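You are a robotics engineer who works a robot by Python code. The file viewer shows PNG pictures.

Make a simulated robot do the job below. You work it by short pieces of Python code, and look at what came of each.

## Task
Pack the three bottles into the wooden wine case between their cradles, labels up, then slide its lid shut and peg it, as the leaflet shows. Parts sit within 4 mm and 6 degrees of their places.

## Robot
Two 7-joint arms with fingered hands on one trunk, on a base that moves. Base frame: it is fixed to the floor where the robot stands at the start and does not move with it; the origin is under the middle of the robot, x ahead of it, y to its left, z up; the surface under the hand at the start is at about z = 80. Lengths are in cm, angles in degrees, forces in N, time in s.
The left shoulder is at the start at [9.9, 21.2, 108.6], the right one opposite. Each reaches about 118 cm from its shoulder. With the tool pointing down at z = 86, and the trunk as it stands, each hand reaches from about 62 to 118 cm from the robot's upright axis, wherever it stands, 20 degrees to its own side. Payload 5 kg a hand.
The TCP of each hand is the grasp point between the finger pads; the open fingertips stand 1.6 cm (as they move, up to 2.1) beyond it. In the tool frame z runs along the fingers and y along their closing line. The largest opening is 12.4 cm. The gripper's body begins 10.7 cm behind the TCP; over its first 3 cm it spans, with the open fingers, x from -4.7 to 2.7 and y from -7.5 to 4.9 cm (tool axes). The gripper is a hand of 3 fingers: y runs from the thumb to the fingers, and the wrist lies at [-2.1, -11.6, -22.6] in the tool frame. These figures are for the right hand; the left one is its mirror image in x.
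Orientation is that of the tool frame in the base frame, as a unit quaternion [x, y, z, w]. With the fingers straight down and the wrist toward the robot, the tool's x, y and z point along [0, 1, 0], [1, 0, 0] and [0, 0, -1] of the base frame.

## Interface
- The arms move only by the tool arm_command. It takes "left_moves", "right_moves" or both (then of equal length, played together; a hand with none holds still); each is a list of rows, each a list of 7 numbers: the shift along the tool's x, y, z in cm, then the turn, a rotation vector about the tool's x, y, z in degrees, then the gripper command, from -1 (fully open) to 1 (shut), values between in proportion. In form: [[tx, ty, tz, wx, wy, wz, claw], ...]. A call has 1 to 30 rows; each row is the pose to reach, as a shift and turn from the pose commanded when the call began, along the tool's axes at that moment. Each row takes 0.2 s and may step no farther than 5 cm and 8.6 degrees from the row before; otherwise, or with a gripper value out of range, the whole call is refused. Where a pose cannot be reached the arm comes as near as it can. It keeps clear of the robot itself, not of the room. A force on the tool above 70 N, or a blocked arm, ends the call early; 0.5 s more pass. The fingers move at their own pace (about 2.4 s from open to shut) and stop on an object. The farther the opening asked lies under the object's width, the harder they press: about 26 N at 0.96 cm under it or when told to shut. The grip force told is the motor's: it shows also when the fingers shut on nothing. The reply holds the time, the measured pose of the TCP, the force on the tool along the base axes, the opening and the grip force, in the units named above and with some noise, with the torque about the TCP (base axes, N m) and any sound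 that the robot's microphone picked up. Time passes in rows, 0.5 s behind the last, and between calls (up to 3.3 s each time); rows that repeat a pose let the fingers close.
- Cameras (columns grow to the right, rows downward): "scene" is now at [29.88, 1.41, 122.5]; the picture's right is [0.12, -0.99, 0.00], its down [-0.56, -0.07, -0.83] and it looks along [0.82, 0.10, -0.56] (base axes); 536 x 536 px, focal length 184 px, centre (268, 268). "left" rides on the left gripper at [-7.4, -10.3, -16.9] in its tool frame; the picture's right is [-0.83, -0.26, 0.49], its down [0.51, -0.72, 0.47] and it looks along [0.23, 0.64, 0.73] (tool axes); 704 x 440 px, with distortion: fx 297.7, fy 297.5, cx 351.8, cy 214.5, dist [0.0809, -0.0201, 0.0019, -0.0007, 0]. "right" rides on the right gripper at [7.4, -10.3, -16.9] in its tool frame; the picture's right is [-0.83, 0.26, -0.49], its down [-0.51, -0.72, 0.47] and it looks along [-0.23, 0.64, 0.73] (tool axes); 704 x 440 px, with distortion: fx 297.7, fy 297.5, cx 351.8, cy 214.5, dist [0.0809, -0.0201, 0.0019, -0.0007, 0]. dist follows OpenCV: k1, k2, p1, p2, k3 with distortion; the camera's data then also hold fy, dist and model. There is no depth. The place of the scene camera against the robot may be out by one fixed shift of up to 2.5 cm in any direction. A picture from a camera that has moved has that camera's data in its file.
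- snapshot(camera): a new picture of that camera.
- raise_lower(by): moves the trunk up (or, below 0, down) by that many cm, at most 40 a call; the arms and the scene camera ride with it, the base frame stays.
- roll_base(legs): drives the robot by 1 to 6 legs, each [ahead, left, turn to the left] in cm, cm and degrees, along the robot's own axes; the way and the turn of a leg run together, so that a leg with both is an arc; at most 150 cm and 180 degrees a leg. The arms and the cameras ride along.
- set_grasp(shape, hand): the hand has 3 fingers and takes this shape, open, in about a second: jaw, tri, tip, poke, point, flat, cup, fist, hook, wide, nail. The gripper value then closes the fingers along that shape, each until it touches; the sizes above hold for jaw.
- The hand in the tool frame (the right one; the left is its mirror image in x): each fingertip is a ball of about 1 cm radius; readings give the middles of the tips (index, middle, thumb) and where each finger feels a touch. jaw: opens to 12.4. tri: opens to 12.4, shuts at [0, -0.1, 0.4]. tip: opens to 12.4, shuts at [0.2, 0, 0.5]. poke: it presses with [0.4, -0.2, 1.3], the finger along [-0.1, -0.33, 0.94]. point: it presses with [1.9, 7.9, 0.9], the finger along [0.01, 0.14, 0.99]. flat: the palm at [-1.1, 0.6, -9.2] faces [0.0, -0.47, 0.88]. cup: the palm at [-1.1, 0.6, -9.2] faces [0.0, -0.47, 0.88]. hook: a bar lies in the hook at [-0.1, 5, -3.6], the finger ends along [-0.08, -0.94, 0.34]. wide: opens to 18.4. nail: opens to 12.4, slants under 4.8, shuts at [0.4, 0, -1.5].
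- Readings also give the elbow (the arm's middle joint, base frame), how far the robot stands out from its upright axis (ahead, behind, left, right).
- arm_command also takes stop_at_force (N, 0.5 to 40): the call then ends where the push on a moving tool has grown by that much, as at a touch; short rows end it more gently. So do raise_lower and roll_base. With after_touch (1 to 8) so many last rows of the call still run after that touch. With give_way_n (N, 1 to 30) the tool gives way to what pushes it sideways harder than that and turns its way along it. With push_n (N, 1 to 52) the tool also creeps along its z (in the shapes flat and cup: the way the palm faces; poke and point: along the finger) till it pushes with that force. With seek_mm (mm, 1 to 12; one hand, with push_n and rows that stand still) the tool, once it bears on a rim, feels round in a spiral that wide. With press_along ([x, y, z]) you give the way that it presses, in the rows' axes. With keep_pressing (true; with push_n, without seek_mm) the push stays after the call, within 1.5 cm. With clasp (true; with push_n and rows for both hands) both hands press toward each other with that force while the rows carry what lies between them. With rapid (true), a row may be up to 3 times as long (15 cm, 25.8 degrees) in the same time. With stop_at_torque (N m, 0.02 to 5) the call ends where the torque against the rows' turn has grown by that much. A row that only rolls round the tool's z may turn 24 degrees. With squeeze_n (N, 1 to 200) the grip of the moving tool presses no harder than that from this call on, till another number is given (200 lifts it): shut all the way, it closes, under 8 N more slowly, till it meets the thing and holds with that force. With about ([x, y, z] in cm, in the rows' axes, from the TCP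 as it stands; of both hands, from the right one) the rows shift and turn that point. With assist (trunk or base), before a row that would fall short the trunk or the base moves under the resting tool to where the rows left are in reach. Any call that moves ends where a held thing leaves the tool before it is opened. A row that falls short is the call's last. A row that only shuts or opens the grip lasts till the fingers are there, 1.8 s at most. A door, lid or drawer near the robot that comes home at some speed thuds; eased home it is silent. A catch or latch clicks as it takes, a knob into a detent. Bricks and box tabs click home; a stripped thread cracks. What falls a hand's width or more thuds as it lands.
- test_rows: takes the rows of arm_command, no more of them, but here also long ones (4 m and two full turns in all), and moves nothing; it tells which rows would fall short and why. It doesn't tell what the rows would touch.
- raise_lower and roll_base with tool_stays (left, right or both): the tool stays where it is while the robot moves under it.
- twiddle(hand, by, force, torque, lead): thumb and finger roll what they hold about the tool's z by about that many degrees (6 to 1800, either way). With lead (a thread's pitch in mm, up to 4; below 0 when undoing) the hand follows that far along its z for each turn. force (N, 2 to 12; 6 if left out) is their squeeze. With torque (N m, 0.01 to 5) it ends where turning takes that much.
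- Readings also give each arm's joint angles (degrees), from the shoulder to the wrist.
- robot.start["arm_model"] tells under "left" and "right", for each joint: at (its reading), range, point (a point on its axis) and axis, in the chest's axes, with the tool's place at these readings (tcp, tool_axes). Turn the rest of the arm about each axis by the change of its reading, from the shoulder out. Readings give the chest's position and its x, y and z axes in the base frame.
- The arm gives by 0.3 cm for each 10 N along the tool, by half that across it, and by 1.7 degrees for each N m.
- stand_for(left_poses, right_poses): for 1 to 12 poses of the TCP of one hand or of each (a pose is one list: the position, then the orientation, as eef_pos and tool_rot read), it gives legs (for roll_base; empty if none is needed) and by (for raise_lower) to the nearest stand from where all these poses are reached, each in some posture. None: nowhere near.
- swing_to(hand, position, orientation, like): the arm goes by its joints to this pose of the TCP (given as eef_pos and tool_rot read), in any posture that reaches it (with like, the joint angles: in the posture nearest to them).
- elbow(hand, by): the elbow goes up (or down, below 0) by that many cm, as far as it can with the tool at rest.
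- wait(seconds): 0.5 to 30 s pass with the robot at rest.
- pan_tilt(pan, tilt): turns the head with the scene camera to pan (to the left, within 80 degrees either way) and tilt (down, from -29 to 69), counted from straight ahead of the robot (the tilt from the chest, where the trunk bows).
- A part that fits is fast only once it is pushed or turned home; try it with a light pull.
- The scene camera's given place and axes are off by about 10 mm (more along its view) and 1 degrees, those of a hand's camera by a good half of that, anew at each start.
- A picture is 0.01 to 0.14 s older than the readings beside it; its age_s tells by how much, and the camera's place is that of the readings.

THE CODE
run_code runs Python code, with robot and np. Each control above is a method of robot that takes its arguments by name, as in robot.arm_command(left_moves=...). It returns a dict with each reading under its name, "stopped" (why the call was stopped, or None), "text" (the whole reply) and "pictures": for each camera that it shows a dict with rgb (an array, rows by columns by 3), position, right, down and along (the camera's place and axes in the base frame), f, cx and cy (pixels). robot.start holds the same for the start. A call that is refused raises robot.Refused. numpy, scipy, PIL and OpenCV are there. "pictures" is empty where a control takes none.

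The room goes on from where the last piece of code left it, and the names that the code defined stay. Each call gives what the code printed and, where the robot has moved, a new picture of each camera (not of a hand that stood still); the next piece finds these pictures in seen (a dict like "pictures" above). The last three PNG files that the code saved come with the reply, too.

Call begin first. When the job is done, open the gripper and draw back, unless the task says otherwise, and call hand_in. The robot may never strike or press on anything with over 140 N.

Request:
begin()

```text
The code runs in /workdir/runs/start0.
time_s: 0.0
left_eef_pos: [72.53, 44.17, 113.75]
left_tool_rot: [0.707, 0.707, 0.0, 0.0]
left_force: [-0.4, 0.6, 0.0]
left_ft_torque: [0.03, 0.04, 0.03]
left_opening: 12.37
left_grip_force: 0.0
left_shape: jaw
left_fingertips: [[-0.95, 7.17, 0.35], [1.56, 7.15, 0.5], [0.03, -7.14, 0.18]]
left_joint angles: [101.9, 50.3, -13.4, 102.4, 58.0, -115.2, 20.1]
left_elbow: [39.83, 57.6, 98.93]
right_eef_pos: [67.92, -14.04, 112.2]
right_tool_rot: [0.707, 0.707, 0.0, 0.001]
right_force: [0.1, 0.2, -0.3]
right_ft_torque: [-0.03, -0.01, 0.03]
right_opening: 12.37
right_grip_force: 0.1
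right_shape: jaw
right_fingertips: [[0.88, 7.12, 0.45], [-1.61, 7.19, 0.5], [-0.07, -7.2, 0.2]]
right_joint angles: [119.8, 39.8, -45.3, 118.2, 65.9, -115.2, 60.0]
right_elbow: [48.43, -49.52, 106.84]
trunk travel left (down, up): [-27.5, 28.8]
robot x, y, heading: [-0.37, -0.05, 0.1]
stands out: [82.1, 29.7, 66.7, 59.2]
chest position: [8.13, -0.01, 109.86]
chest axes: [[0.8074, 0.0, -0.59], [0.0, 1.0, 0.0], [0.59, 0.0, 0.8074]]
head pan, tilt: [6.7, 34.1]
at 0 s; pictures: scene, right, left
```

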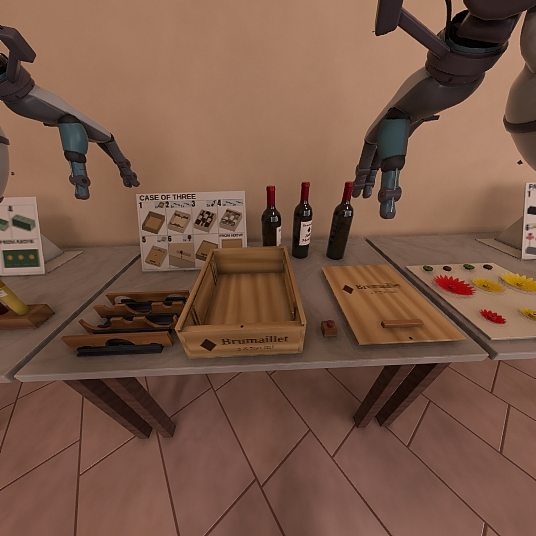

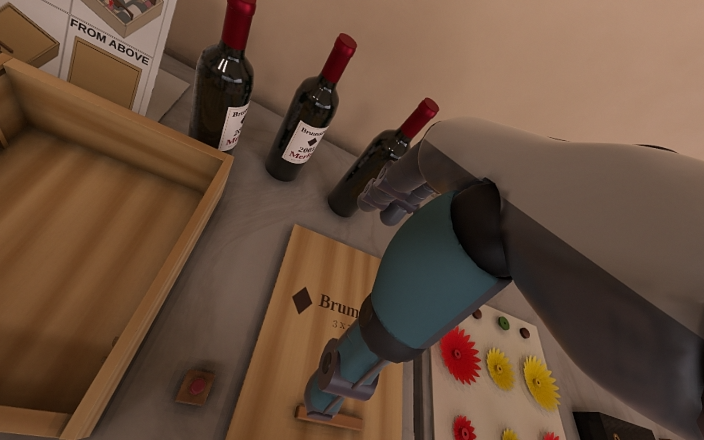

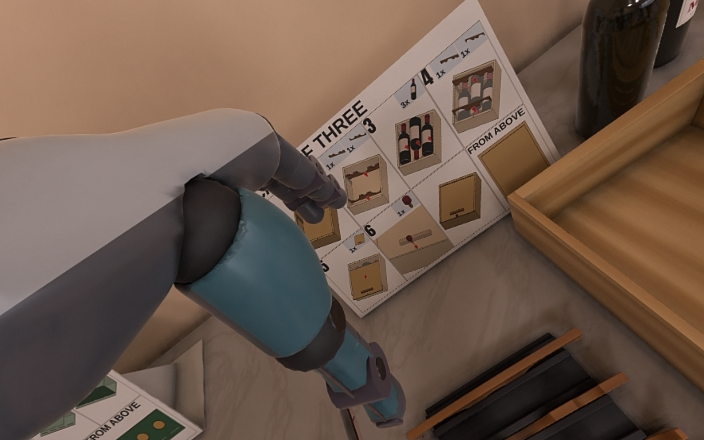

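```python
import numpy as np, cv2, json
from PIL import Image
print(robot.start.keys())
for k,v in robot.start['pictures'].items():
    print(k,{a:b for a,b in v.items() if a!='rgb'})
print(robot.start['arm_model'])
def crop(img,x0,y0,x1,y1,s,name):
    im=Image.fromarray(img[y0:y1,x0:x1]).resize(((x1-x0)*s,(y1-y0)*s),Image.LANCZOS); im.save(name)
P=robot.start['pictures']
crop(P['scene']['rgb'],40,170,300,380,5,'a.png')
crop(P['scene']['rgb'],250,170,510,380,5,'b.png')
crop(P['left']['rgb'],270,0,600,330,4,'c.png')
```

```text
dict_keys(['stopped', 'text', 'time_s', 'left_eef_pos', 'left_tool_rot', 'left_force', 'left_ft_torque', 'left_opening', 'left_grip_force', 'left_shape', 'left_fingertips', 'left_joint angles', 'left_elbow', 'right_eef_pos', 'right_tool_rot', 'right_force', 'right_ft_torque', 'right_opening', 'right_grip_force', 'right_shape', 'right_fingertips', 'right_joint angles', 'right_elbow', 'trunk travel left (down, up)', 'robot x, y, heading', 'stands out', 'chest position', 'chest axes', 'head pan, tilt', 'pictures', 'arm_model'])
scene {'position': array([ 29.88,   1.41, 122.5 ]), 'right': array([ 0.1159, -0.9933,  0.    ]), 'down': array([-0.5571, -0.065 , -0.8279]), 'along': array([ 0.8223,  0.0959, -0.5609]), 'f': 183.8, 'cx': 268.0, 'cy': 268.0, 'age_s': 0.049}
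right {'position': array([ 57.6 ,  -6.87, 129.12]), 'right': array([ 0.2621, -0.83  ,  0.4923]), 'down': array([-0.7211, -0.5074, -0.4716]), 'along': array([ 0.6413, -0.2315, -0.7316]), 'f': 297.7, 'cx': 351.8, 'cy': 214.5, 'fy': 297.5, 'dist': array([ 0.0809, -0.0201,  0.0019, -0.0007,  0.    ]), 'model': 'radial', 'age_s': 0.031}
left {'position': array([ 62.17,  36.86, 130.83]), 'right': array([-0.2628, -0.8297, -0.4924]), 'down': array([-0.7214,  0.5079, -0.4709]), 'along': array([ 0.6407,  0.2314, -0.7321]), 'f': 297.7, 'cx': 351.8, 'cy': 214.5, 'fy': 297.5, 'dist': array([ 0.0809, -0.0201,  0.0019, -0.0007,  0.    ]), 'model': 'radial', 'age_s': 0.033}
{'left': {'at': [101.95, 50.33, -13.42, 102.41, 58.04, -115.17, 20.06], 'range': [[-66.0, 170.0], [-23.0, 147.0], [-147.0, 147.0], [2.0, 144.0], [-164.0, 164.0], [-115.0, 115.0], [-172.0, 172.0]], 'point': [[2.0, 12.79, 0.0], [2.0, 21.17, 0.0], [10.96, 32.22, 1.9], [31.78, 57.46, 9.87], [31.69, 55.67, 24.34], [26.88, 46.35, 52.48], [32.14, 46.35, 50.89]], 'axis': [[0.0, -1.0, 0.0], [-0.2071, 0.0, 0.9783], [-0.6246, -0.7697, -0.1322], [0.7805, -0.621, -0.072], [0.1602, 0.3101, -0.9371], [-0.0994, -0.9395, -0.3279], [-0.957, 0.0, 0.2902]], 'slides': [False, False, False, False, False, False, False], 'tcp': [49.52, 44.22, 41.1], 'tool_axes': [[-0.0001, 1.0, -0.0004], [0.8077, 0.0003, 0.5897], [0.5897, -0.0002, -0.8077]]}, 'right': {'at': [119.79, 39.81, -45.27, 118.23, 65.85, -115.17, 59.99], 'range': [[-66.0, 170.0], [-23.0, 147.0], [-147.0, 147.0], [2.0, 144.0], [-164.0, 164.0], [-115.0, 115.0], [-172.0, 172.0]], 'point': [[2.0, -12.8, 0.0], [2.0, -21.17, 0.0], [11.57, -30.36, 5.48], [34.05, -49.85, 21.26], [32.34, -39.87, 31.76], [24.07, -16.34, 48.47], [29.33, -16.34, 46.88]], 'axis': [[0.0, -1.0, 0.0], [0.4968, 0.0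, -0.8679], [0.6666, -0.6403, 0.3816], [-0.744, -0.5406, 0.3927], [-0.2756, 0.7837, 0.5567], [0.251, -0.5004, 0.8286], [0.957, -0.0001, -0.29]], 'slides': [False, False, False, False, False, False, False], 'tcp': [46.72, -14.2, 37.09], 'tool_axes': [[0.0002, 1.0, 0.0002], [0.8075, -0.0003, 0.5898], [0.5898, 0.0001, -0.8075]]}}
at 0 s; pictures: a.png, b.png, c.png
```

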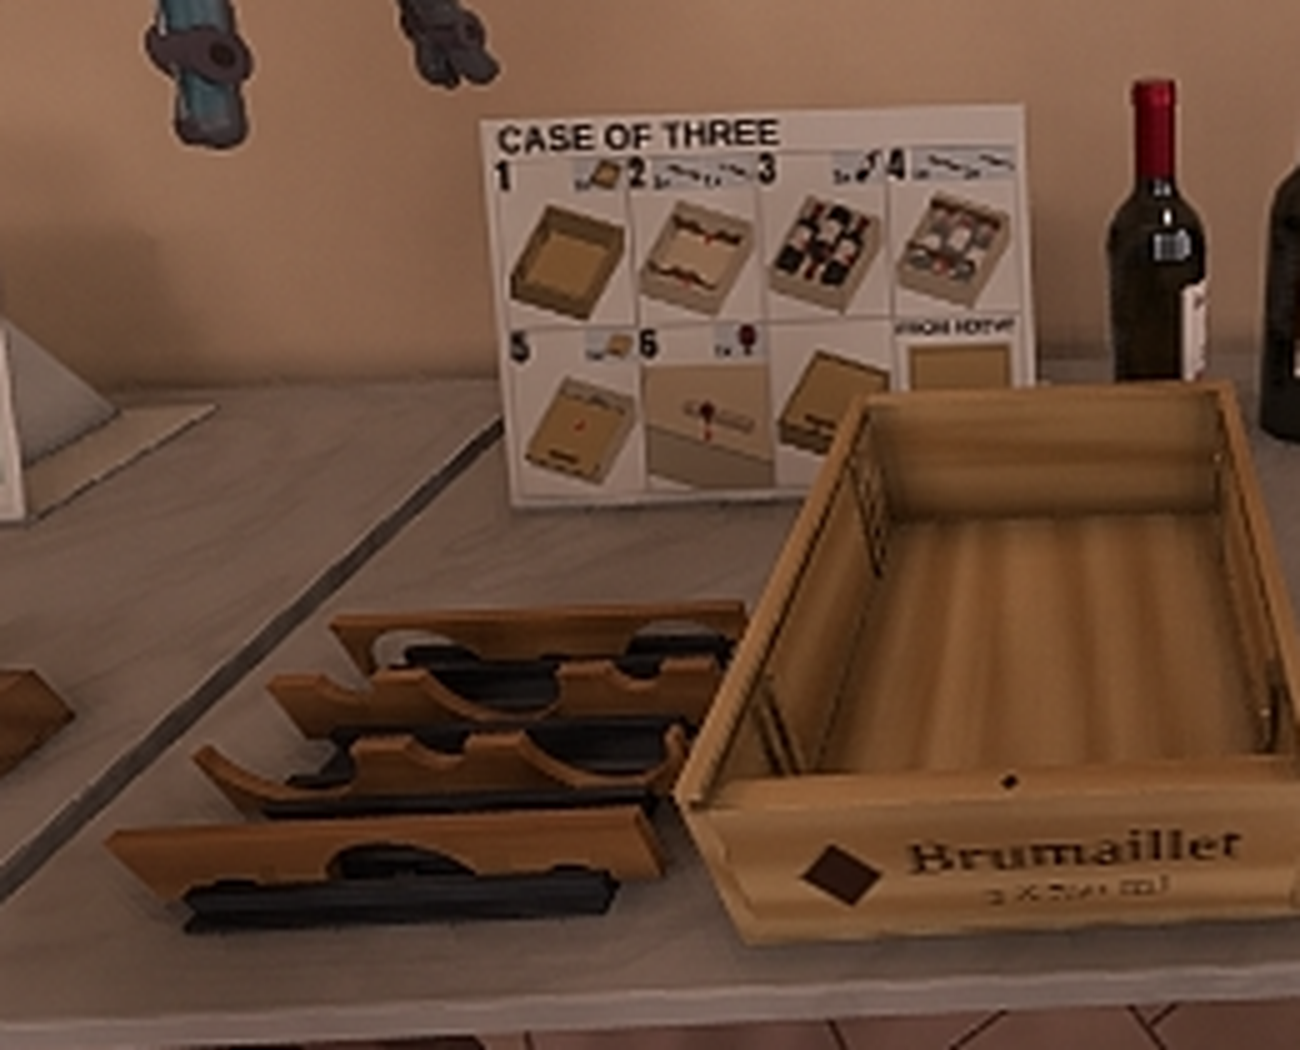

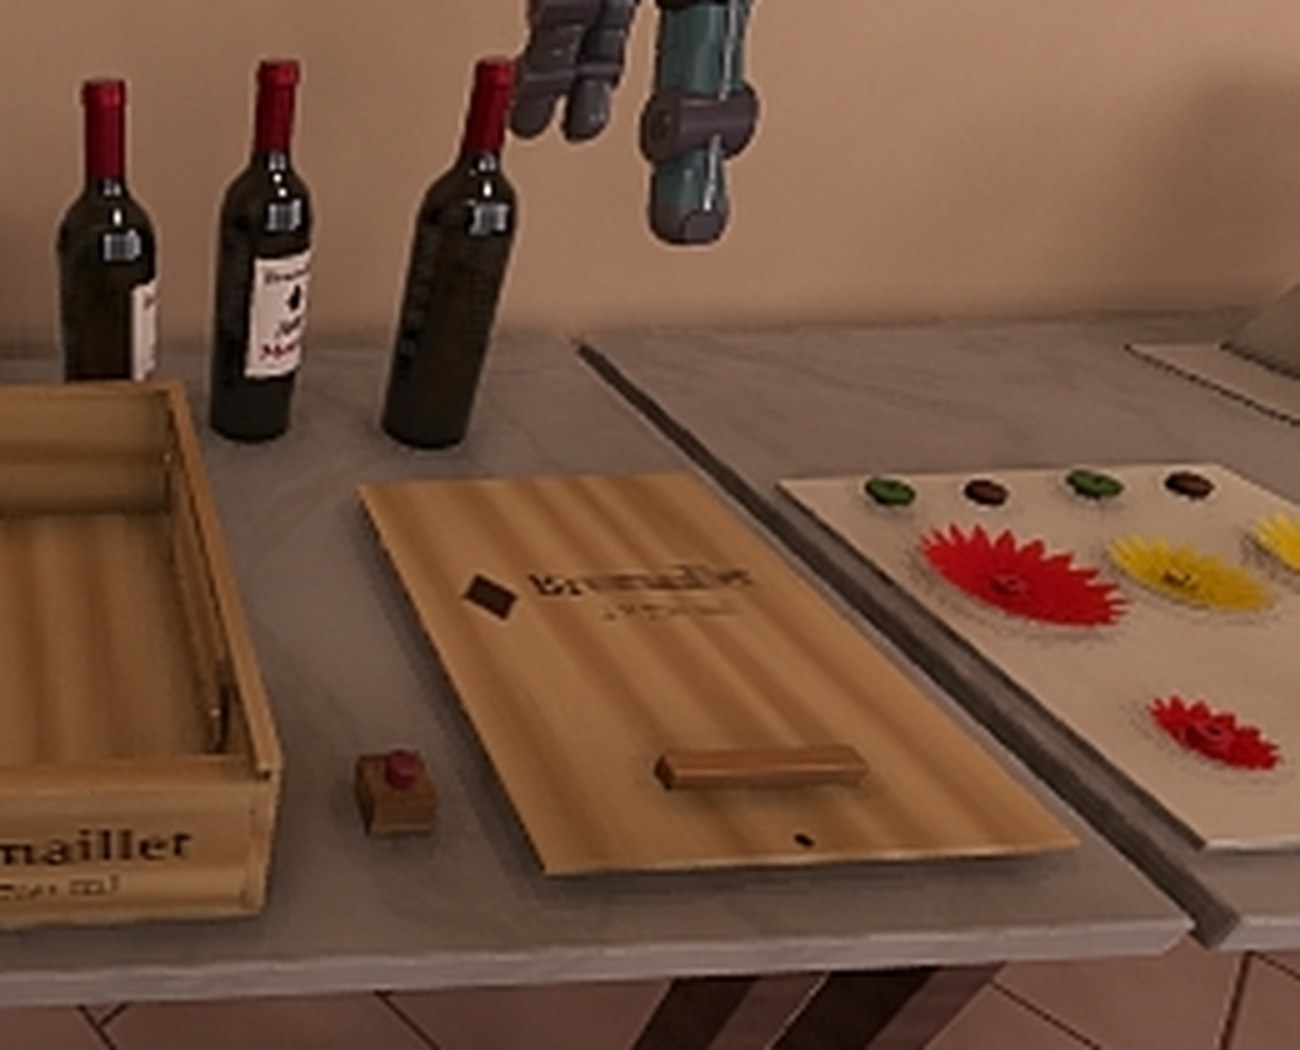

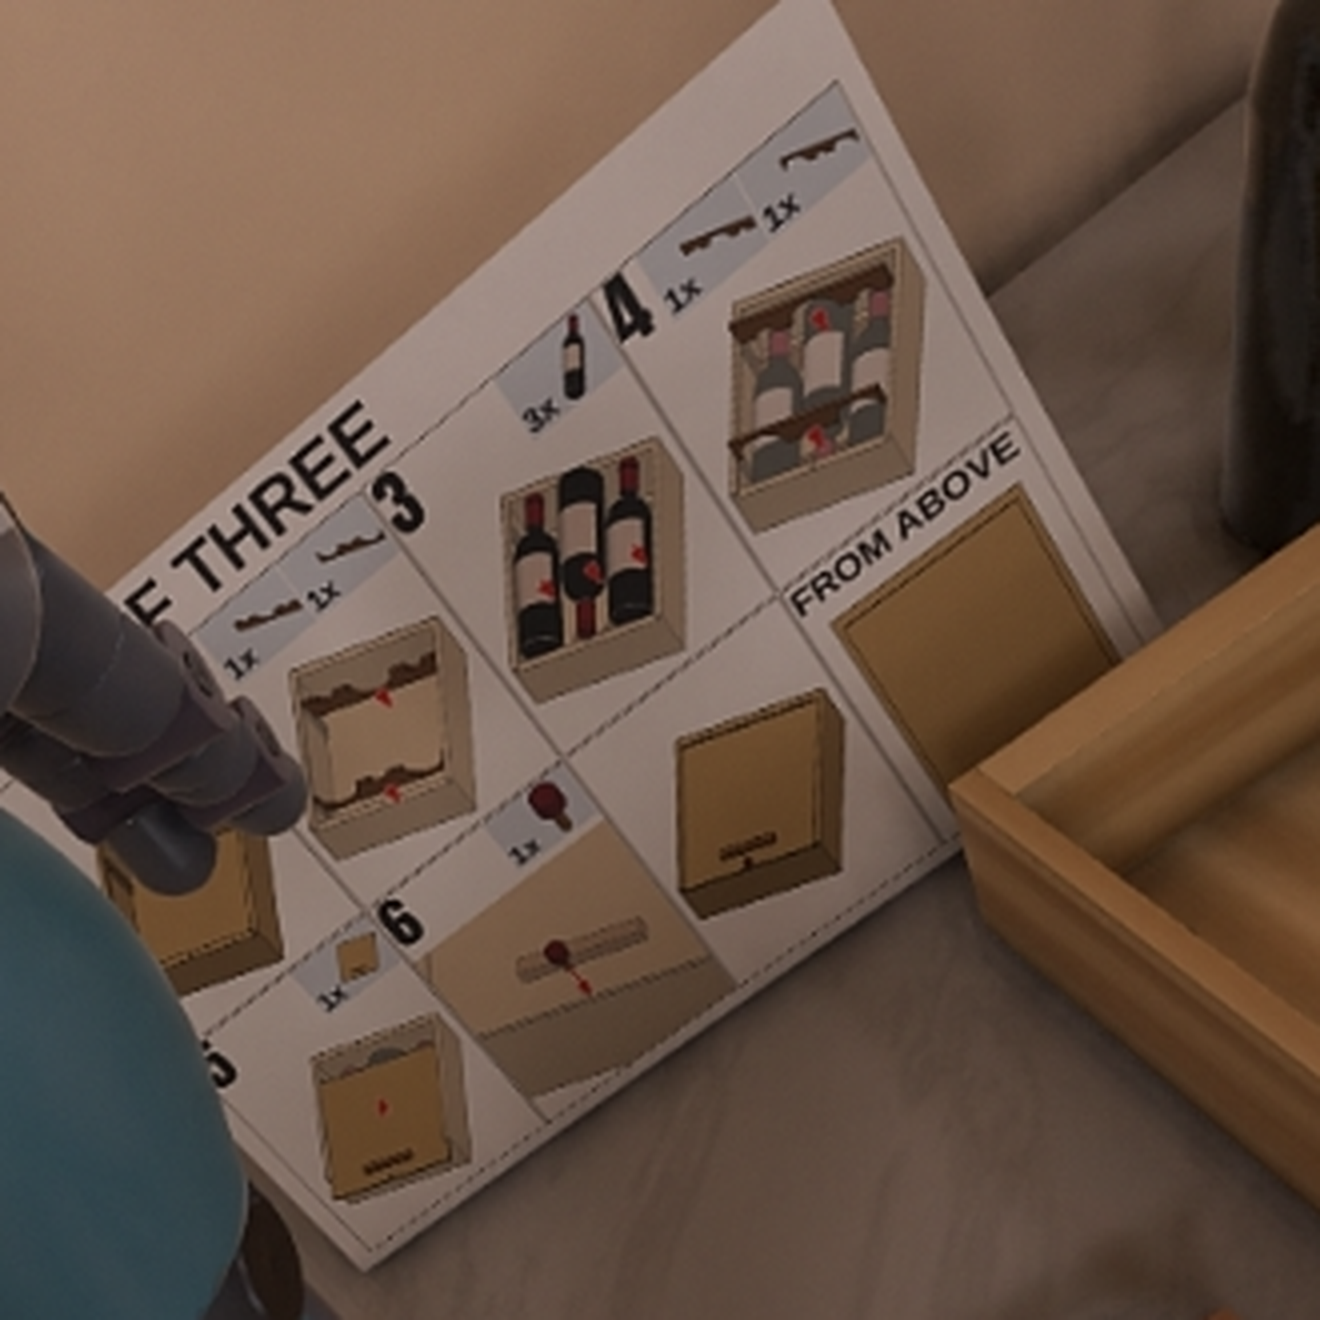

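```python
from scipy.spatial.transform import Rotation as Rot
import time
np.set_printoptions(precision=2,suppress=True,linewidth=150)
def camR(c):
    return np.array([c['right'],c['down'],c['along']]).T
def ray(c,u,v):
    if 'dist' in c:
        K=np.array([[c['f'],0,c['cx']],[0,c['fy'],c['cy']],[0,0,1]])
        p=cv2.undistortPointsIter(np.array([[[u,v]]],float),K,np.array(c['dist']),None,None,(3,50,1e-9))[0,0]
    else:
        p=[(u-c['cx'])/c['f'],(v-c['cy'])/c['f']]
    d=camR(c)@np.array([p[0],p[1],1.]); return d/np.linalg.norm(d)
def onz(c,u,v,z):
    d=ray(c,u,v); o=np.array(c['position']); return o+d*(z-o[2])/d[2]
def onplane(c,u,v,p0,n):
    d=ray(c,u,v); o=np.array(c['position']); n=np.array(n,float); return o+d*((np.array(p0)-o)@n)/(d@n)
def proj(c,P):
    P=np.atleast_2d(np.array(P,float)); q=(P-np.array(c['position']))@camR(c)
    x=q[:,0]/q[:,2]; y=q[:,1]/q[:,2]
    if 'dist' in c:
        k1,k2,p1,p2,k3=c['dist']; r2=x*x+y*y; s=1+k1*r2+k2*r2*r2+k3*r2**3
        x,y=x*s+2*p1*x*y+p2*(r2+2*x*x), y*s+p1*(r2+2*y*y)+2*p2*x*y
        out=np.c_[c['f']*x+c['cx'],c['fy']*y+c['cy']]
    else: out=np.c_[c['f']*x+c['cx'],c['f']*y+c['cy']]
    return out if len(out)>1 else out[0]
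def tri(obs):
    A=np.zeros((3,3));b=np.zeros(3)
    for c,u,v in obs:
        d=ray(c,u,v);M=np.eye(3)-np.outer(d,d);A+=M;b+=M@np.array(c['position'])
    X=np.linalg.solve(A,b)
    return X,[np.round(proj(c,X)-[u,v],1).tolist() for c,u,v in obs]
S0=P['scene'];R0=P['right'];L0=P['left']
for n,(u,v,z) in dict(caseFL=(189,358,80),caseFR=(302,352,80),caseFLtop=(175.5,329,91),caseFRtop=(306,323,91),caseBL=(212,249,91),caseBR=(286,246.5,91),
    lidFL=(359,344.5,81),lidFR=(465.5,339,81),lidBL=(321.5,267,81),lidBR=(389,264.5,81),peg=(330,324,84),b2=(300,255,80),b3=(335,256,80),leafL=(142,271,80),
    tableFL=(15,375,80),tableFR=(488,353,80),tableBR=(365,238,80),cr1L=(61,337,85),cr1R=(168,331,85),cr4L=(106,294,85),cr4R=(188,290,85)).items():
    print(n,onz(S0,u,v,z))
print(tri([(S0,286,246.5),(R0,233,155)]))
print(tri([(S0,212,249),(L0,508,197)]))
print(tri([(S0,321.5,267),(R0,295,225)]))
print(tri([(S0,330,323),(R0,199,385)]))
print('b1',tri([(S0,271,186.5),(R0,243,-5)]))
print('b2',tri([(S0,305.5,183),(R0,347,39)]))
print('b3',tri([(S0,349,182.5),(R0,431,103)]))
```

```text
caseFL [51.86 23.01 80.  ]
caseFR [56.54 -3.91 80.  ]
caseFLtop [51.71 23.05 91.  ]
caseFRtop [56.35 -3.61 91.  ]
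caseBL [85.85 28.27 91.  ]
caseBR [90.89  1.83 91.  ]
lidFL [ 59.57 -17.97  81.  ]
lidFR [ 64.36 -45.55  81.  ]
lidBL [ 93.96 -12.98  81.  ]
lidBR [ 99.1  -40.98  81.  ]
peg [ 62.63 -10.85  84.  ]
b2 [104.49  -4.72  80.  ]
b3 [105.42 -20.55  80.  ]
leafL [84.17 58.81 80.  ]
tableFL [43.67 59.5  80.  ]
tableFR [ 61.56 -49.17  80.  ]
tableBR [127.14 -40.28  80.  ]
cr1L [50.64 52.61 85.  ]
cr1R [55.11 28.67 85.  ]
cr4L [65.35 54.63 85.  ]
cr4R [69.95 30.98 85.  ]
(array([87.37,  1.73, 92.78]), [[0.2, 0.1], [-0.4, -0.5]])
(array([84.52, 27.65, 91.73]), [[-0.0, 0.0], [0.0, -0.1]])
(array([ 86.97, -11.51,  85.5 ]), [[0.3, 0.1], [-0.4, -0.4]])
(array([ 61.7 , -10.45,  85.45]), [[0.1, 0.0], [-0.0, -0.1]])
b1 (array([ 92.38,   7.31, 110.83]), [[1.3, 1.3], [-3.0, -6.5]])
b2 (array([ 98.23,  -3.67, 111.3 ]), [[1.0, 0.6], [-1.4, -3.0]])
b3 (array([ 96.36, -17.07, 112.17]), [[0.6, 0.1], [-0.9, -0.9]])
at 0 s; pictures: none, as the robot has not moved
```

```python
ST=dict(robot.start)
def upd(r):
    global ST
    for k,v in r.items():
        if k!='pictures': ST[k]=v
    return r
GR={'left':-1.0,'right':-1.0}
def pose(h):
    return np.array(ST[h+'_eef_pos'],float),Rot.from_quat(ST[h+'_tool_rot']).as_matrix()
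def rv(R): return np.degrees(Rot.from_matrix(R).as_rotvec())
def Rv(v): return Rot.from_rotvec(np.radians(np.array(v,float))).as_matrix()
def Rz(a): return Rv([0,0,a])
def Ry(a): return Rv([0,a,0])
def Rx(a): return Rv([a,0,0])
RD=np.array([[0,1,0],[1,0,0],[0,0,-1.]])
def quat(R): return Rot.from_matrix(R).as_quat().tolist()
def mkrows(h,p,R=None,g=None,step=3.0,astep=6.0,hold=0,frm=None):
    p0,R0_=pose(h) if frm is None else frm
    if R is None: R=R0_
    if g is None: g=GR[h]
    d=R0_.T@(np.array(p,float)-p0); w=rv(R0_.T@R)
    n=int(max(1,np.ceil(np.linalg.norm(d)/step),np.ceil(np.linalg.norm(w)/astep)))
    rows=[list(d*i/n)+list(w*i/n)+[g] for i in range(1,n+1)]
    rows+= [rows[-1]]*hold
    return [[float(x) for x in r] for r in rows]
def brief(h,r=None):
    r=r or ST
    p,R=pose(h)
    print(h,'t',ST['time_s'],'p',p,'F',ST[h+'_force'],'T',ST[h+'_ft_torque'],'open',ST[h+'_opening'],'gf',ST[h+'_grip_force'],'stop:',r.get('stopped'))
def move(h,p,R=None,g=None,step=3.0,astep=6.0,hold=0,quiet=False,**kw):
    p0,R0_=pose(h)
    if R is None: R=R0_
    if g is not None: GR[h]=g
    rows=mkrows(h,p,R,g,step,astep,0)
    n=len(rows)
    if n+hold>30:
        k=int(np.ceil(n/(30-hold)))
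        w=rv(R0_.T@R)
        for i in range(1,k+1):
            r=move(h,p0+(np.array(p)-p0)*i/k,R0_@Rv(w*i/k),g,step*1.05,astep*1.05,hold if i==k else 0,quiet=True,**kw)
            if r['stopped']: break
    else:
        r=upd(robot.arm_command(**{h+'_moves':rows+[rows[-1]]*hold},**kw))
    if not quiet:
        brief(h,r); p1,R1=pose(h); print('   err',p1-np.array(p),rv(R1@R.T))
    return r
def test(h,p,R):
    rows=mkrows(h,p,R,None,8,15)
    r=robot.test_rows(**{h+'_moves':rows}); return r['text']
def snap(c):
    r=upd(robot.snapshot(camera=c)); return r['pictures'][c]
def save(c,name,s=2,box=None,gain=1.0):
    img=c['rgb'] if isinstance(c,dict) else c
    if box: img=img[box[1]:box[3],box[0]:box[2]]
    if gain!=1: img=(255*(img/255.)**(1/gain)).astype(np.uint8)
    Image.fromarray(img).resize((int(img.shape[1]*s),int(img.shape[0]*s)),Image.BICUBIC).save(name)
CAMP={'right':np.array([7.4,-10.3,-16.9]),'left':np.array([-7.4,-10.3,-16.9])}
CAMR={}
for h,c in (('right',R0),('left',L0)):
    p,R=pose(h); CAMR[h]=R.T@camR(c); print(R.T@(c['position']-p)); print(CAMR[h])
print(test('left',[70,44,105],RD))
print(test('left',[66,40,110],Rz(-10)@Ry(-15)@RD))
```

```text
[  7.15 -10.3  -16.94]
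[[-0.83 -0.51 -0.23]
 [ 0.26 -0.72  0.64]
 [-0.49  0.47  0.73]]
[ -7.31 -10.36 -17.08]
[[-0.83  0.51  0.23]
 [-0.26 -0.72  0.64]
 [ 0.49  0.47  0.73]]
every row is in reach
left fingertips at the last pose, as now bent (base frame): [[77.1, 43.1, 104.6], [77.1, 45.6, 104.5], [62.8, 44.0, 104.8]]
every row is in reach
left fingertips at the last pose, as now bent (base frame): [[72.7, 38.0, 111.5], [73.1, 40.4, 111.4], [59.2, 41.2, 108.0]]
at 0 s; pictures: scene
```

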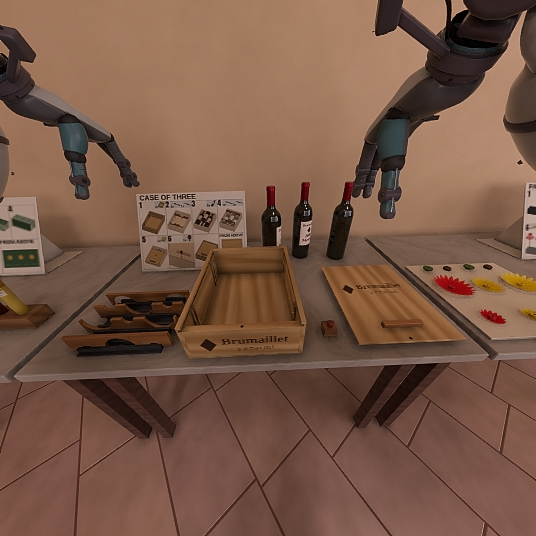

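```python
r=move('left',[70,54,103],Rz(5)@Ry(-12)@RD)
c=snap('left'); L1=c
save(c,'a.png',3,(250,0,704,400),1.3)
```

```text
left t 1.5 p [ 69.94  54.14 102.93] F [0.8, 0.4, -0.3] T [0.0, 0.02, 0.0] open 12.39 gf 0.0 stop: None
   err [-0.06  0.14 -0.07] [-0.2  -0.2   0.11]
at 2 s; pictures: scene, left, a.png
```

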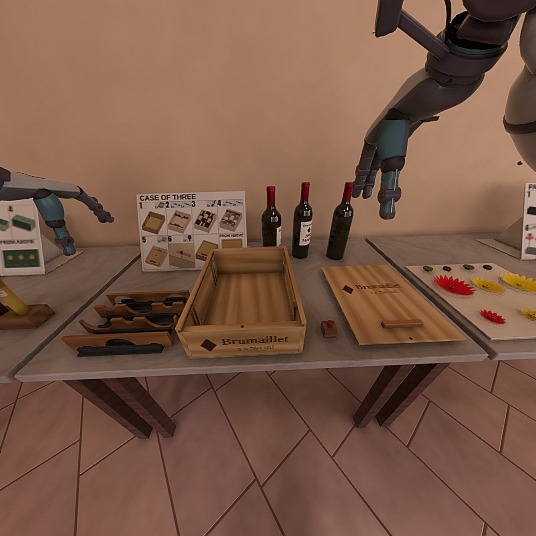

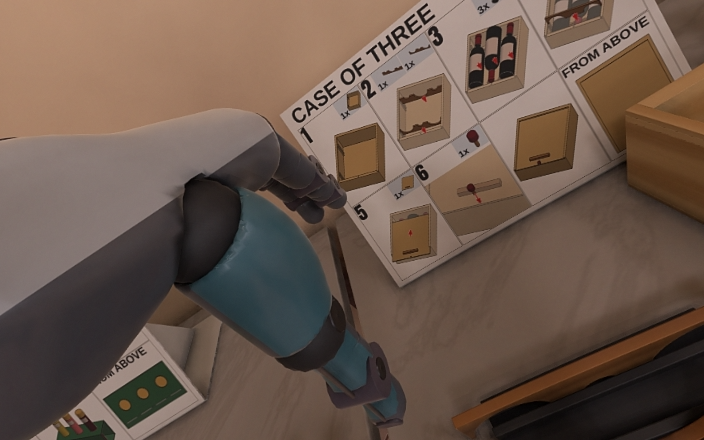

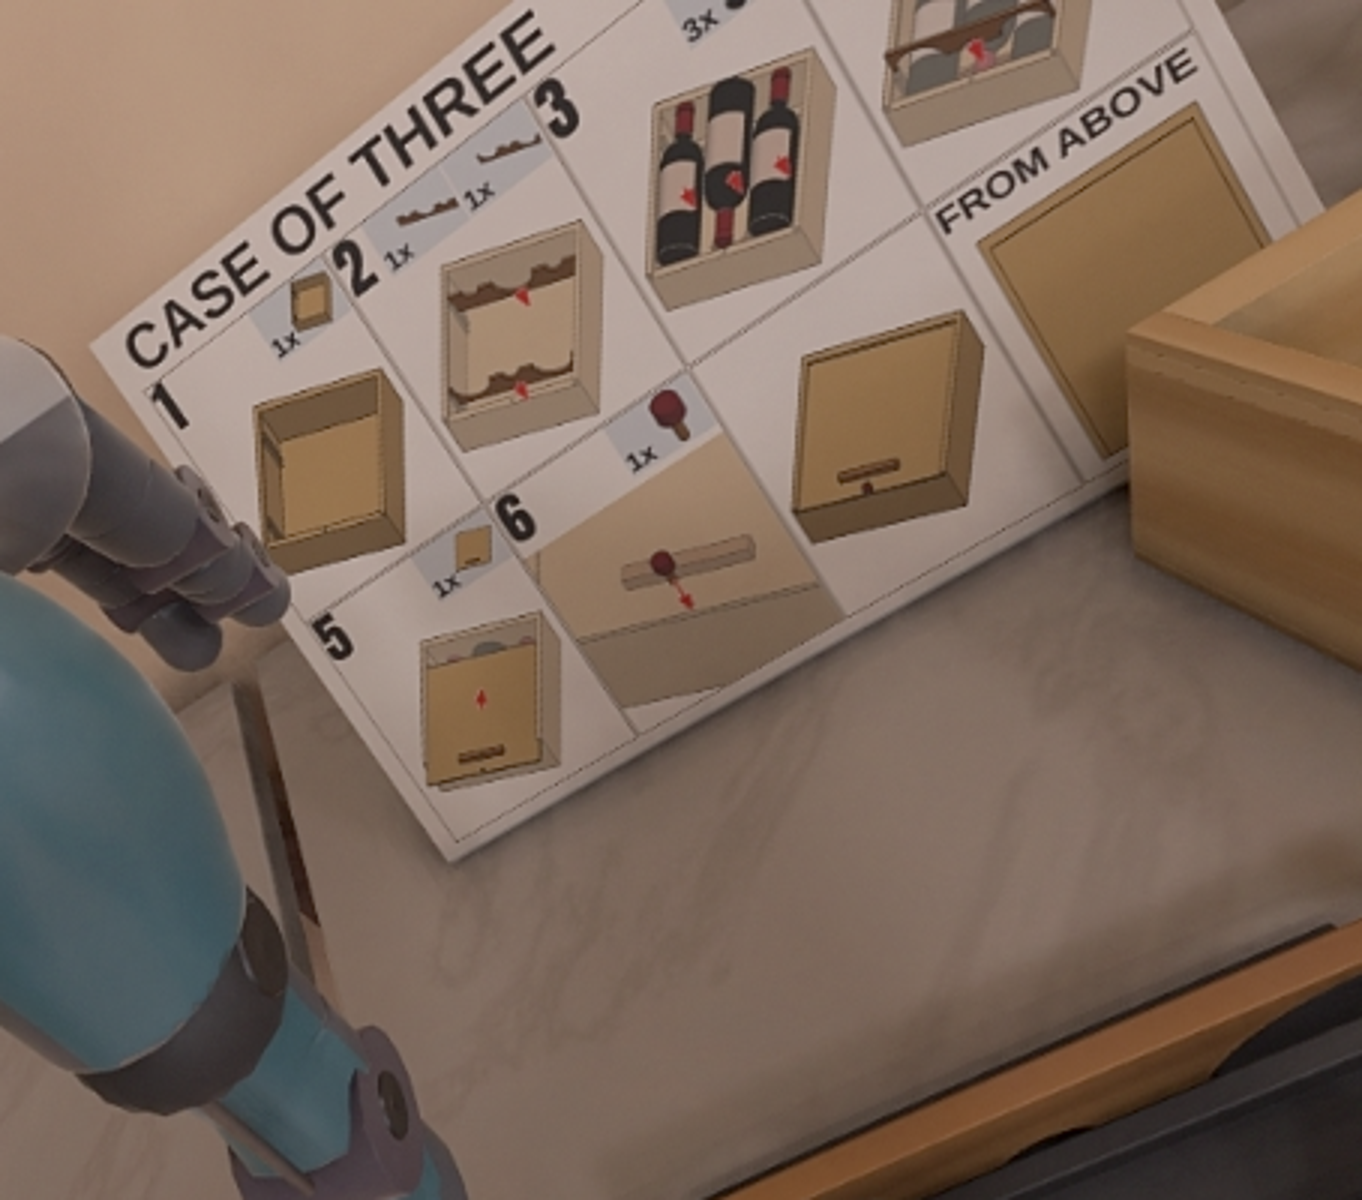

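```python
r=move('left',[72,46,113],RD)
r=upd(robot.roll_base(legs=[[-20,4,9]]))
print(r['text'])
```

```text
left t 3.0 p [ 72.04  45.74 113.11] F [1.3, -0.3, -0.5] T [0.0, 0.02, -0.01] open 12.39 gf 0.0 stop: None
   err [ 0.04 -0.26  0.11] [0.16 0.32 0.  ]
time_s: 5.2
left_eef_pos: [43.74, 58.93, 112.96]
left_tool_rot: [0.65, 0.76, 0.001, -0.003]
left_force: [0.0, -0.6, 0.3]
left_ft_torque: [0.01, 0.04, 0.0]
left_opening: 12.39
left_grip_force: 0.1
left_shape: jaw
left_fingertips: [[-0.95, 7.17, 0.35], [1.6, 7.25, 0.47], [0.03, -7.14, 0.18]]
left_joint angles: [106.3, 61.0, -25.6, 102.2, 68.0, -105.1, 23.5]
left_elbow: [3.28, 69.17, 103.08]
right_eef_pos: [48.89, -0.94, 112.13]
right_tool_rot: [0.65, 0.76, -0.001, 0.0]
right_force: [0.6, 0.4, -0.4]
right_ft_torque: [0.02, 0.01, 0.0]
right_opening: 12.35
right_grip_force: 0.0
right_shape: jaw
right_fingertips: [[0.88, 7.12, 0.45], [-1.61, 7.19, 0.5], [-0.07, -7.2, 0.2]]
right_joint angles: [120.0, 39.7, -45.2, 118.2, 65.9, -115.3, 60.0]
right_elbow: [35.21, -38.99, 106.72]
trunk travel left (down, up): [-27.3, 29.0]
robot x, y, heading: [-20.37, 2.4, 9.2]
stands out: [81.8, 29.7, 71.5, 59.1]
chest position: [-12.21, 3.7, 109.65]
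chest axes: [[0.7961, 0.1265, -0.5918], [-0.1568, 0.9876, 0.0001], [0.5845, 0.0927, 0.8061]]
head pan, tilt: [6.7, 34.1]
at 5 s; pictures: scene, right, left
```

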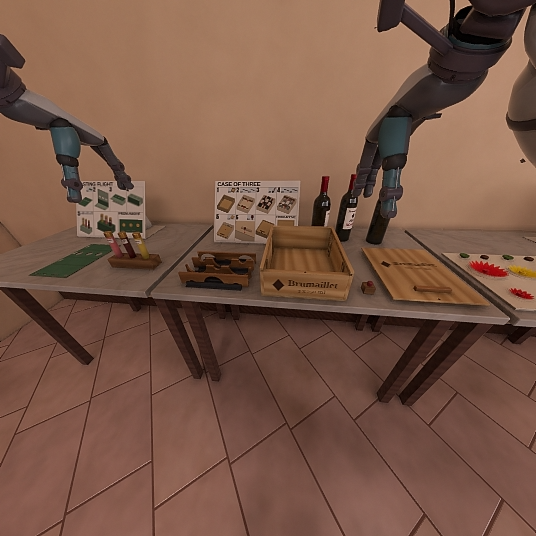

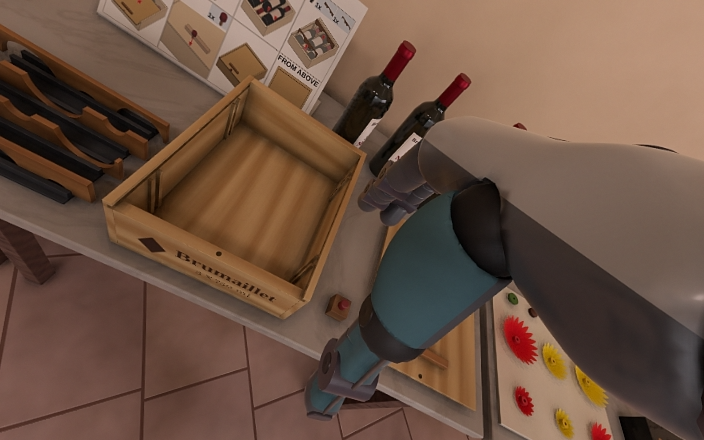

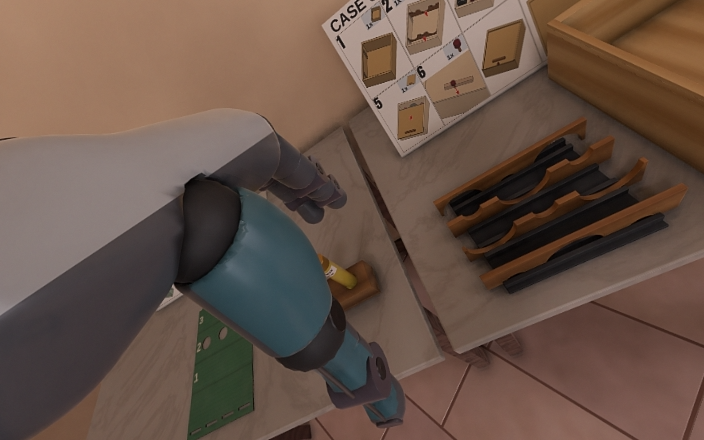

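```python
V={'R0':R0,'L0':L0,'S0':S0,'L1':L1}
V['R2']=seen['right'];V['L2']=seen['left'];V['S2']=seen['scene']
RT=Rz(9)@RD
r=move('right',[56,0,101],RT)
V['R3']=snap('right')
r=move('right',[66,2,101],Rz(9)@Ry(12)@RD)
V['R4']=snap('right')
save(V['R3'],'a.png',3,(0,0,460,440),1.3)
save(V['R4'],'b.png',3,(0,0,460,440),1.3)
```

```text
right t 6.8 p [ 55.88  -0.15 101.04] F [0.3, -0.2, 0.2] T [0.01, -0.01, -0.01] open 12.36 gf 0.0 stop: None
   err [-0.12 -0.15  0.04] [-0.09  0.07 -0.08]
right t 8.7 p [ 65.96   2.09 100.94] F [0.6, 0.3, 0.6] T [0.03, -0.01, 0.01] open 12.36 gf 0.1 stop: None
   err [-0.04  0.09 -0.06] [ 0.15 -0.1   0.12]
at 9 s; pictures: scene, right, a.png, b.png
```

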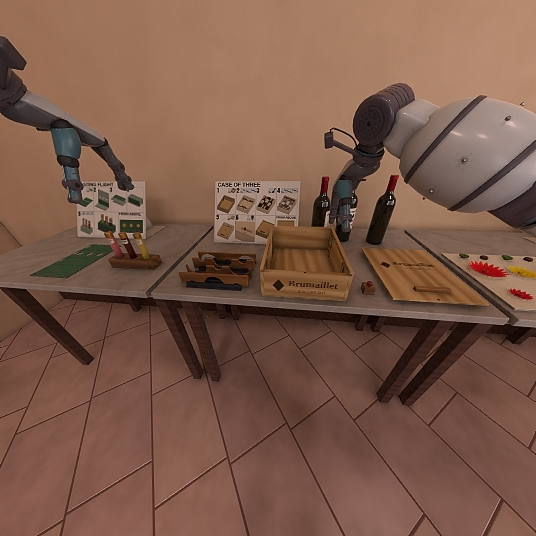

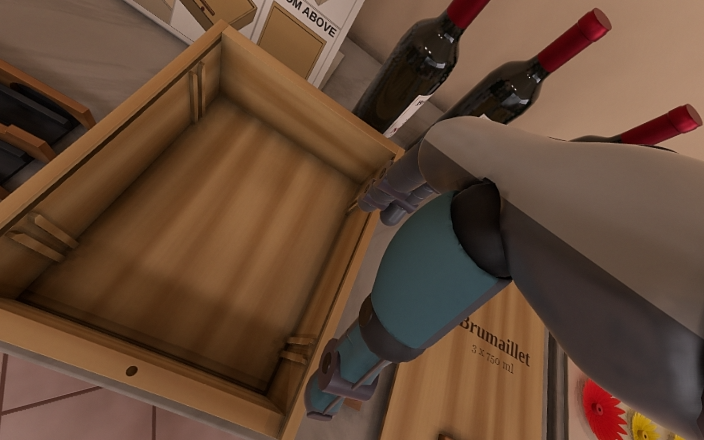

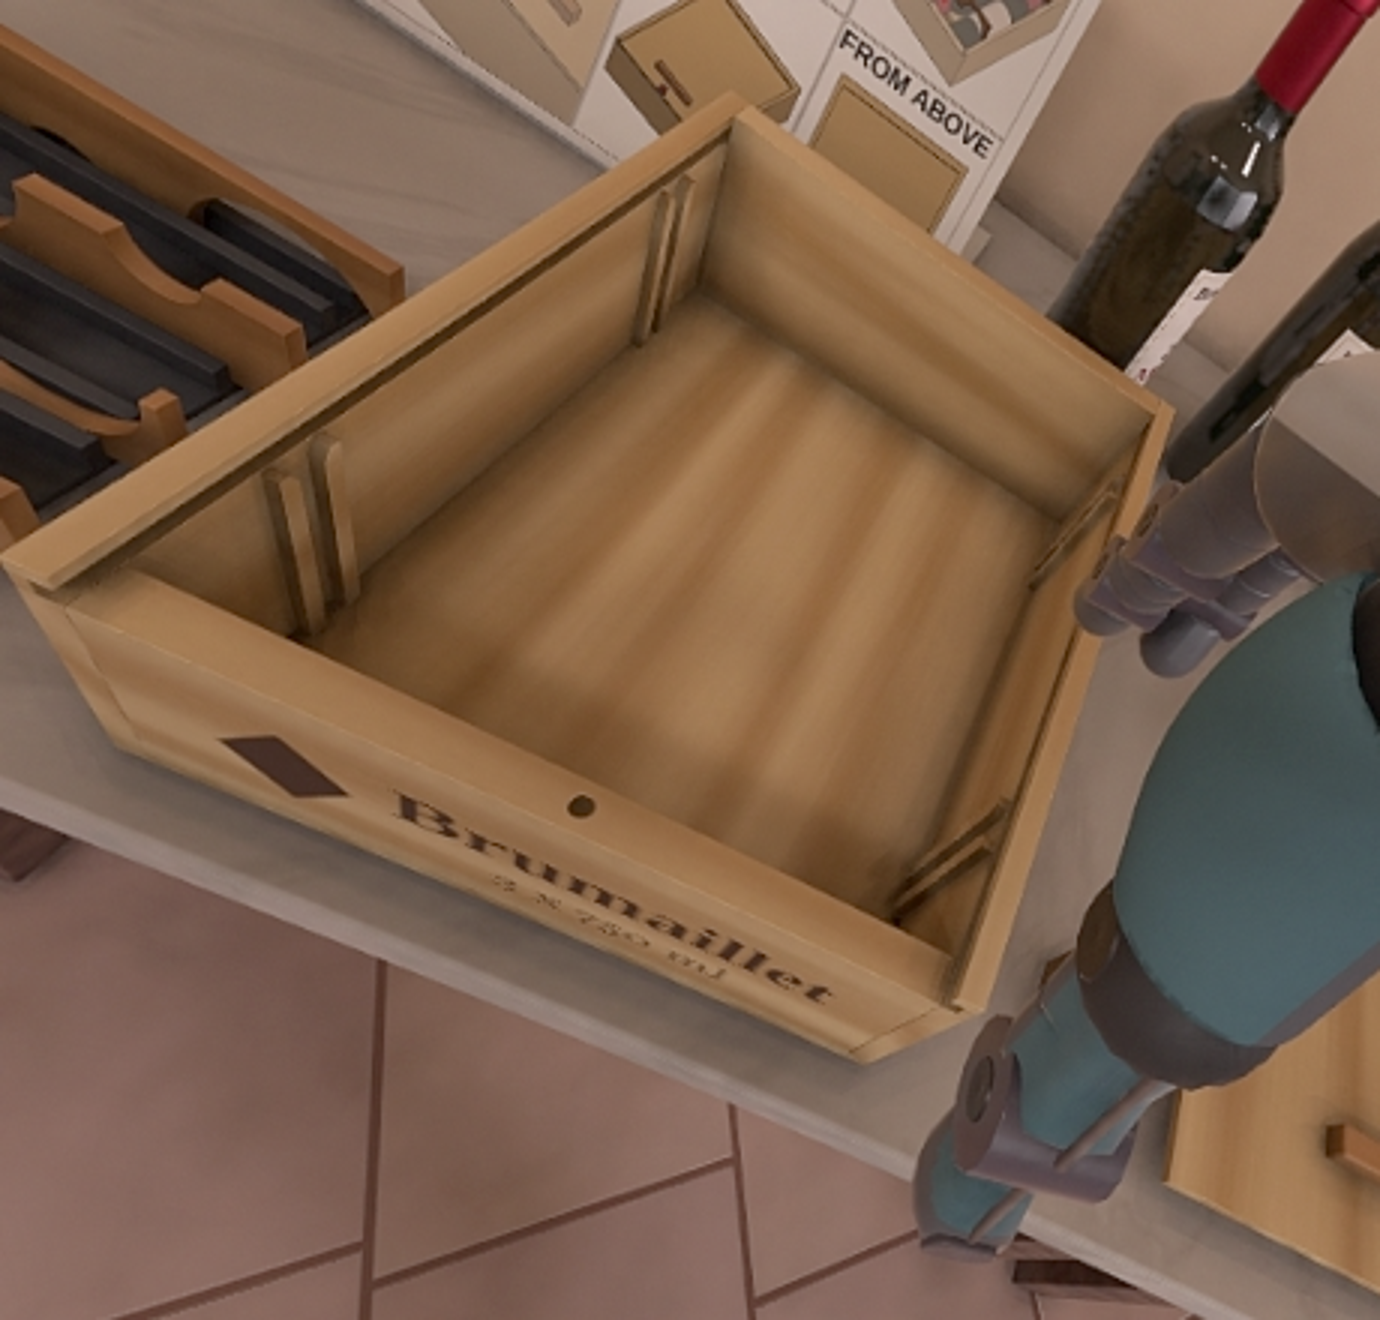

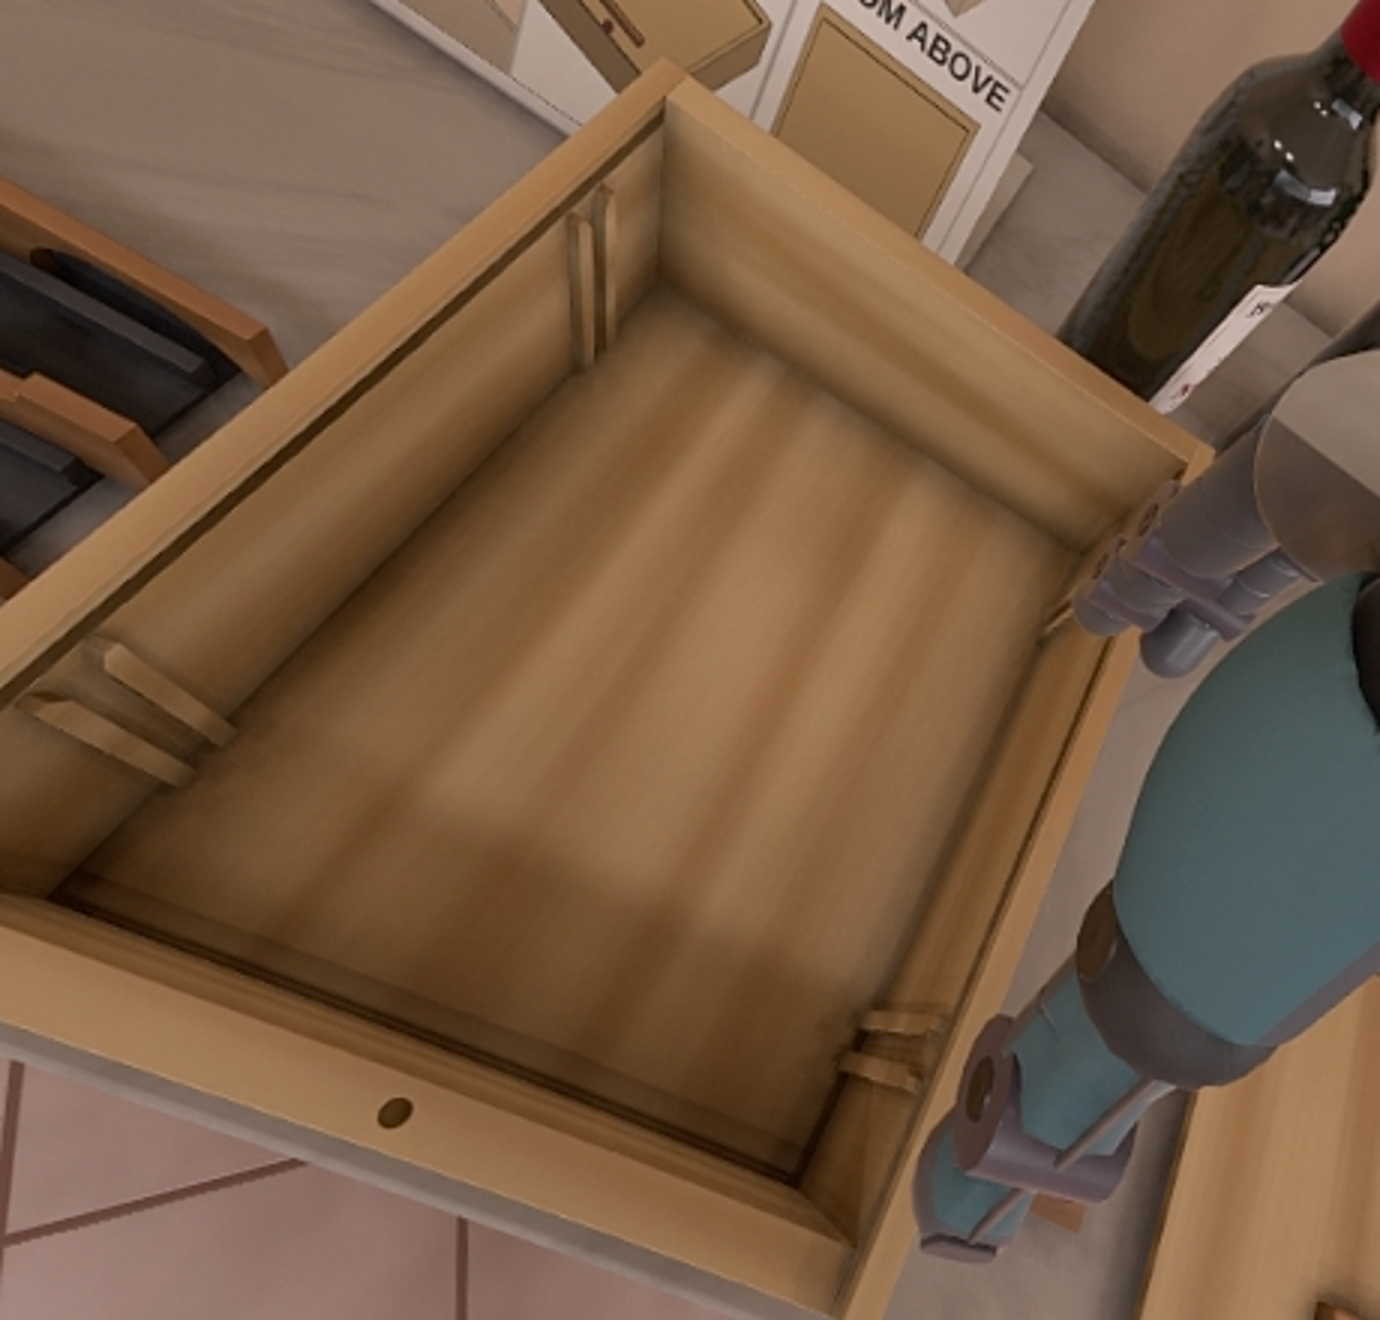

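```python
def view(h,name):
    c=snap(h); p,R=pose(h); c['tp']=p; c['tR']=R; c['h']=h; V[name]=c; return c
cands=[([64,10,104],Rz(35)@RD),([62,14,106],Rz(-20)@RD),([60,4,108],Rz(9)@Rx(20)@RD),([58,12,106],Rz(9)@Rx(-20)@RD),([66,12,106],Rz(9)@Ry(-25)@RD),([55,10,106],Rz(9)@Ry(20)@RD),([66,16,106],Rz(60)@RD)]
for p,R in cands: print(test('right',p,R))
```

```text
every row is in reach
right fingertips at the last pose, as now bent (base frame): [[69.4, 14.8, 103.7], [70.9, 12.8, 103.6], [58.2, 5.9, 103.9]]
every row is in reach
right fingertips at the last pose, as now bent (base frame): [[69.1, 12.4, 105.7], [68.3, 10.1, 105.6], [55.3, 16.5, 105.9]]
every row is in reach
right fingertips at the last pose, as now bent (base frame): [[67.0, 6.1, 108.0], [67.4, 3.8, 107.1], [53.0, 3.0, 107.9]]
every row is in reach
right fingertips at the last pose, as now bent (base frame): [[65.0, 13.8, 105.4], [65.5, 11.5, 106.2], [51.0, 10.8, 105.9]]
every row is in reach
right fingertips at the last pose, as now bent (base frame): [[72.5, 13.9, 108.8], [73.0, 11.5, 108.7], [59.7, 11.0, 102.9]]
every row is in reach
right fingertips at the last pose, as now bent (base frame): [[61.4, 11.9, 103.3], [61.9, 9.5, 103.2], [48.3, 8.9, 108.4]]
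every row is in reach
right fingertips at the last pose, as now bent (base frame): [[68.9, 22.6, 105.7], [71.1, 21.5, 105.6], [62.5, 9.8, 105.9]]
at 9 s; pictures: scene
```

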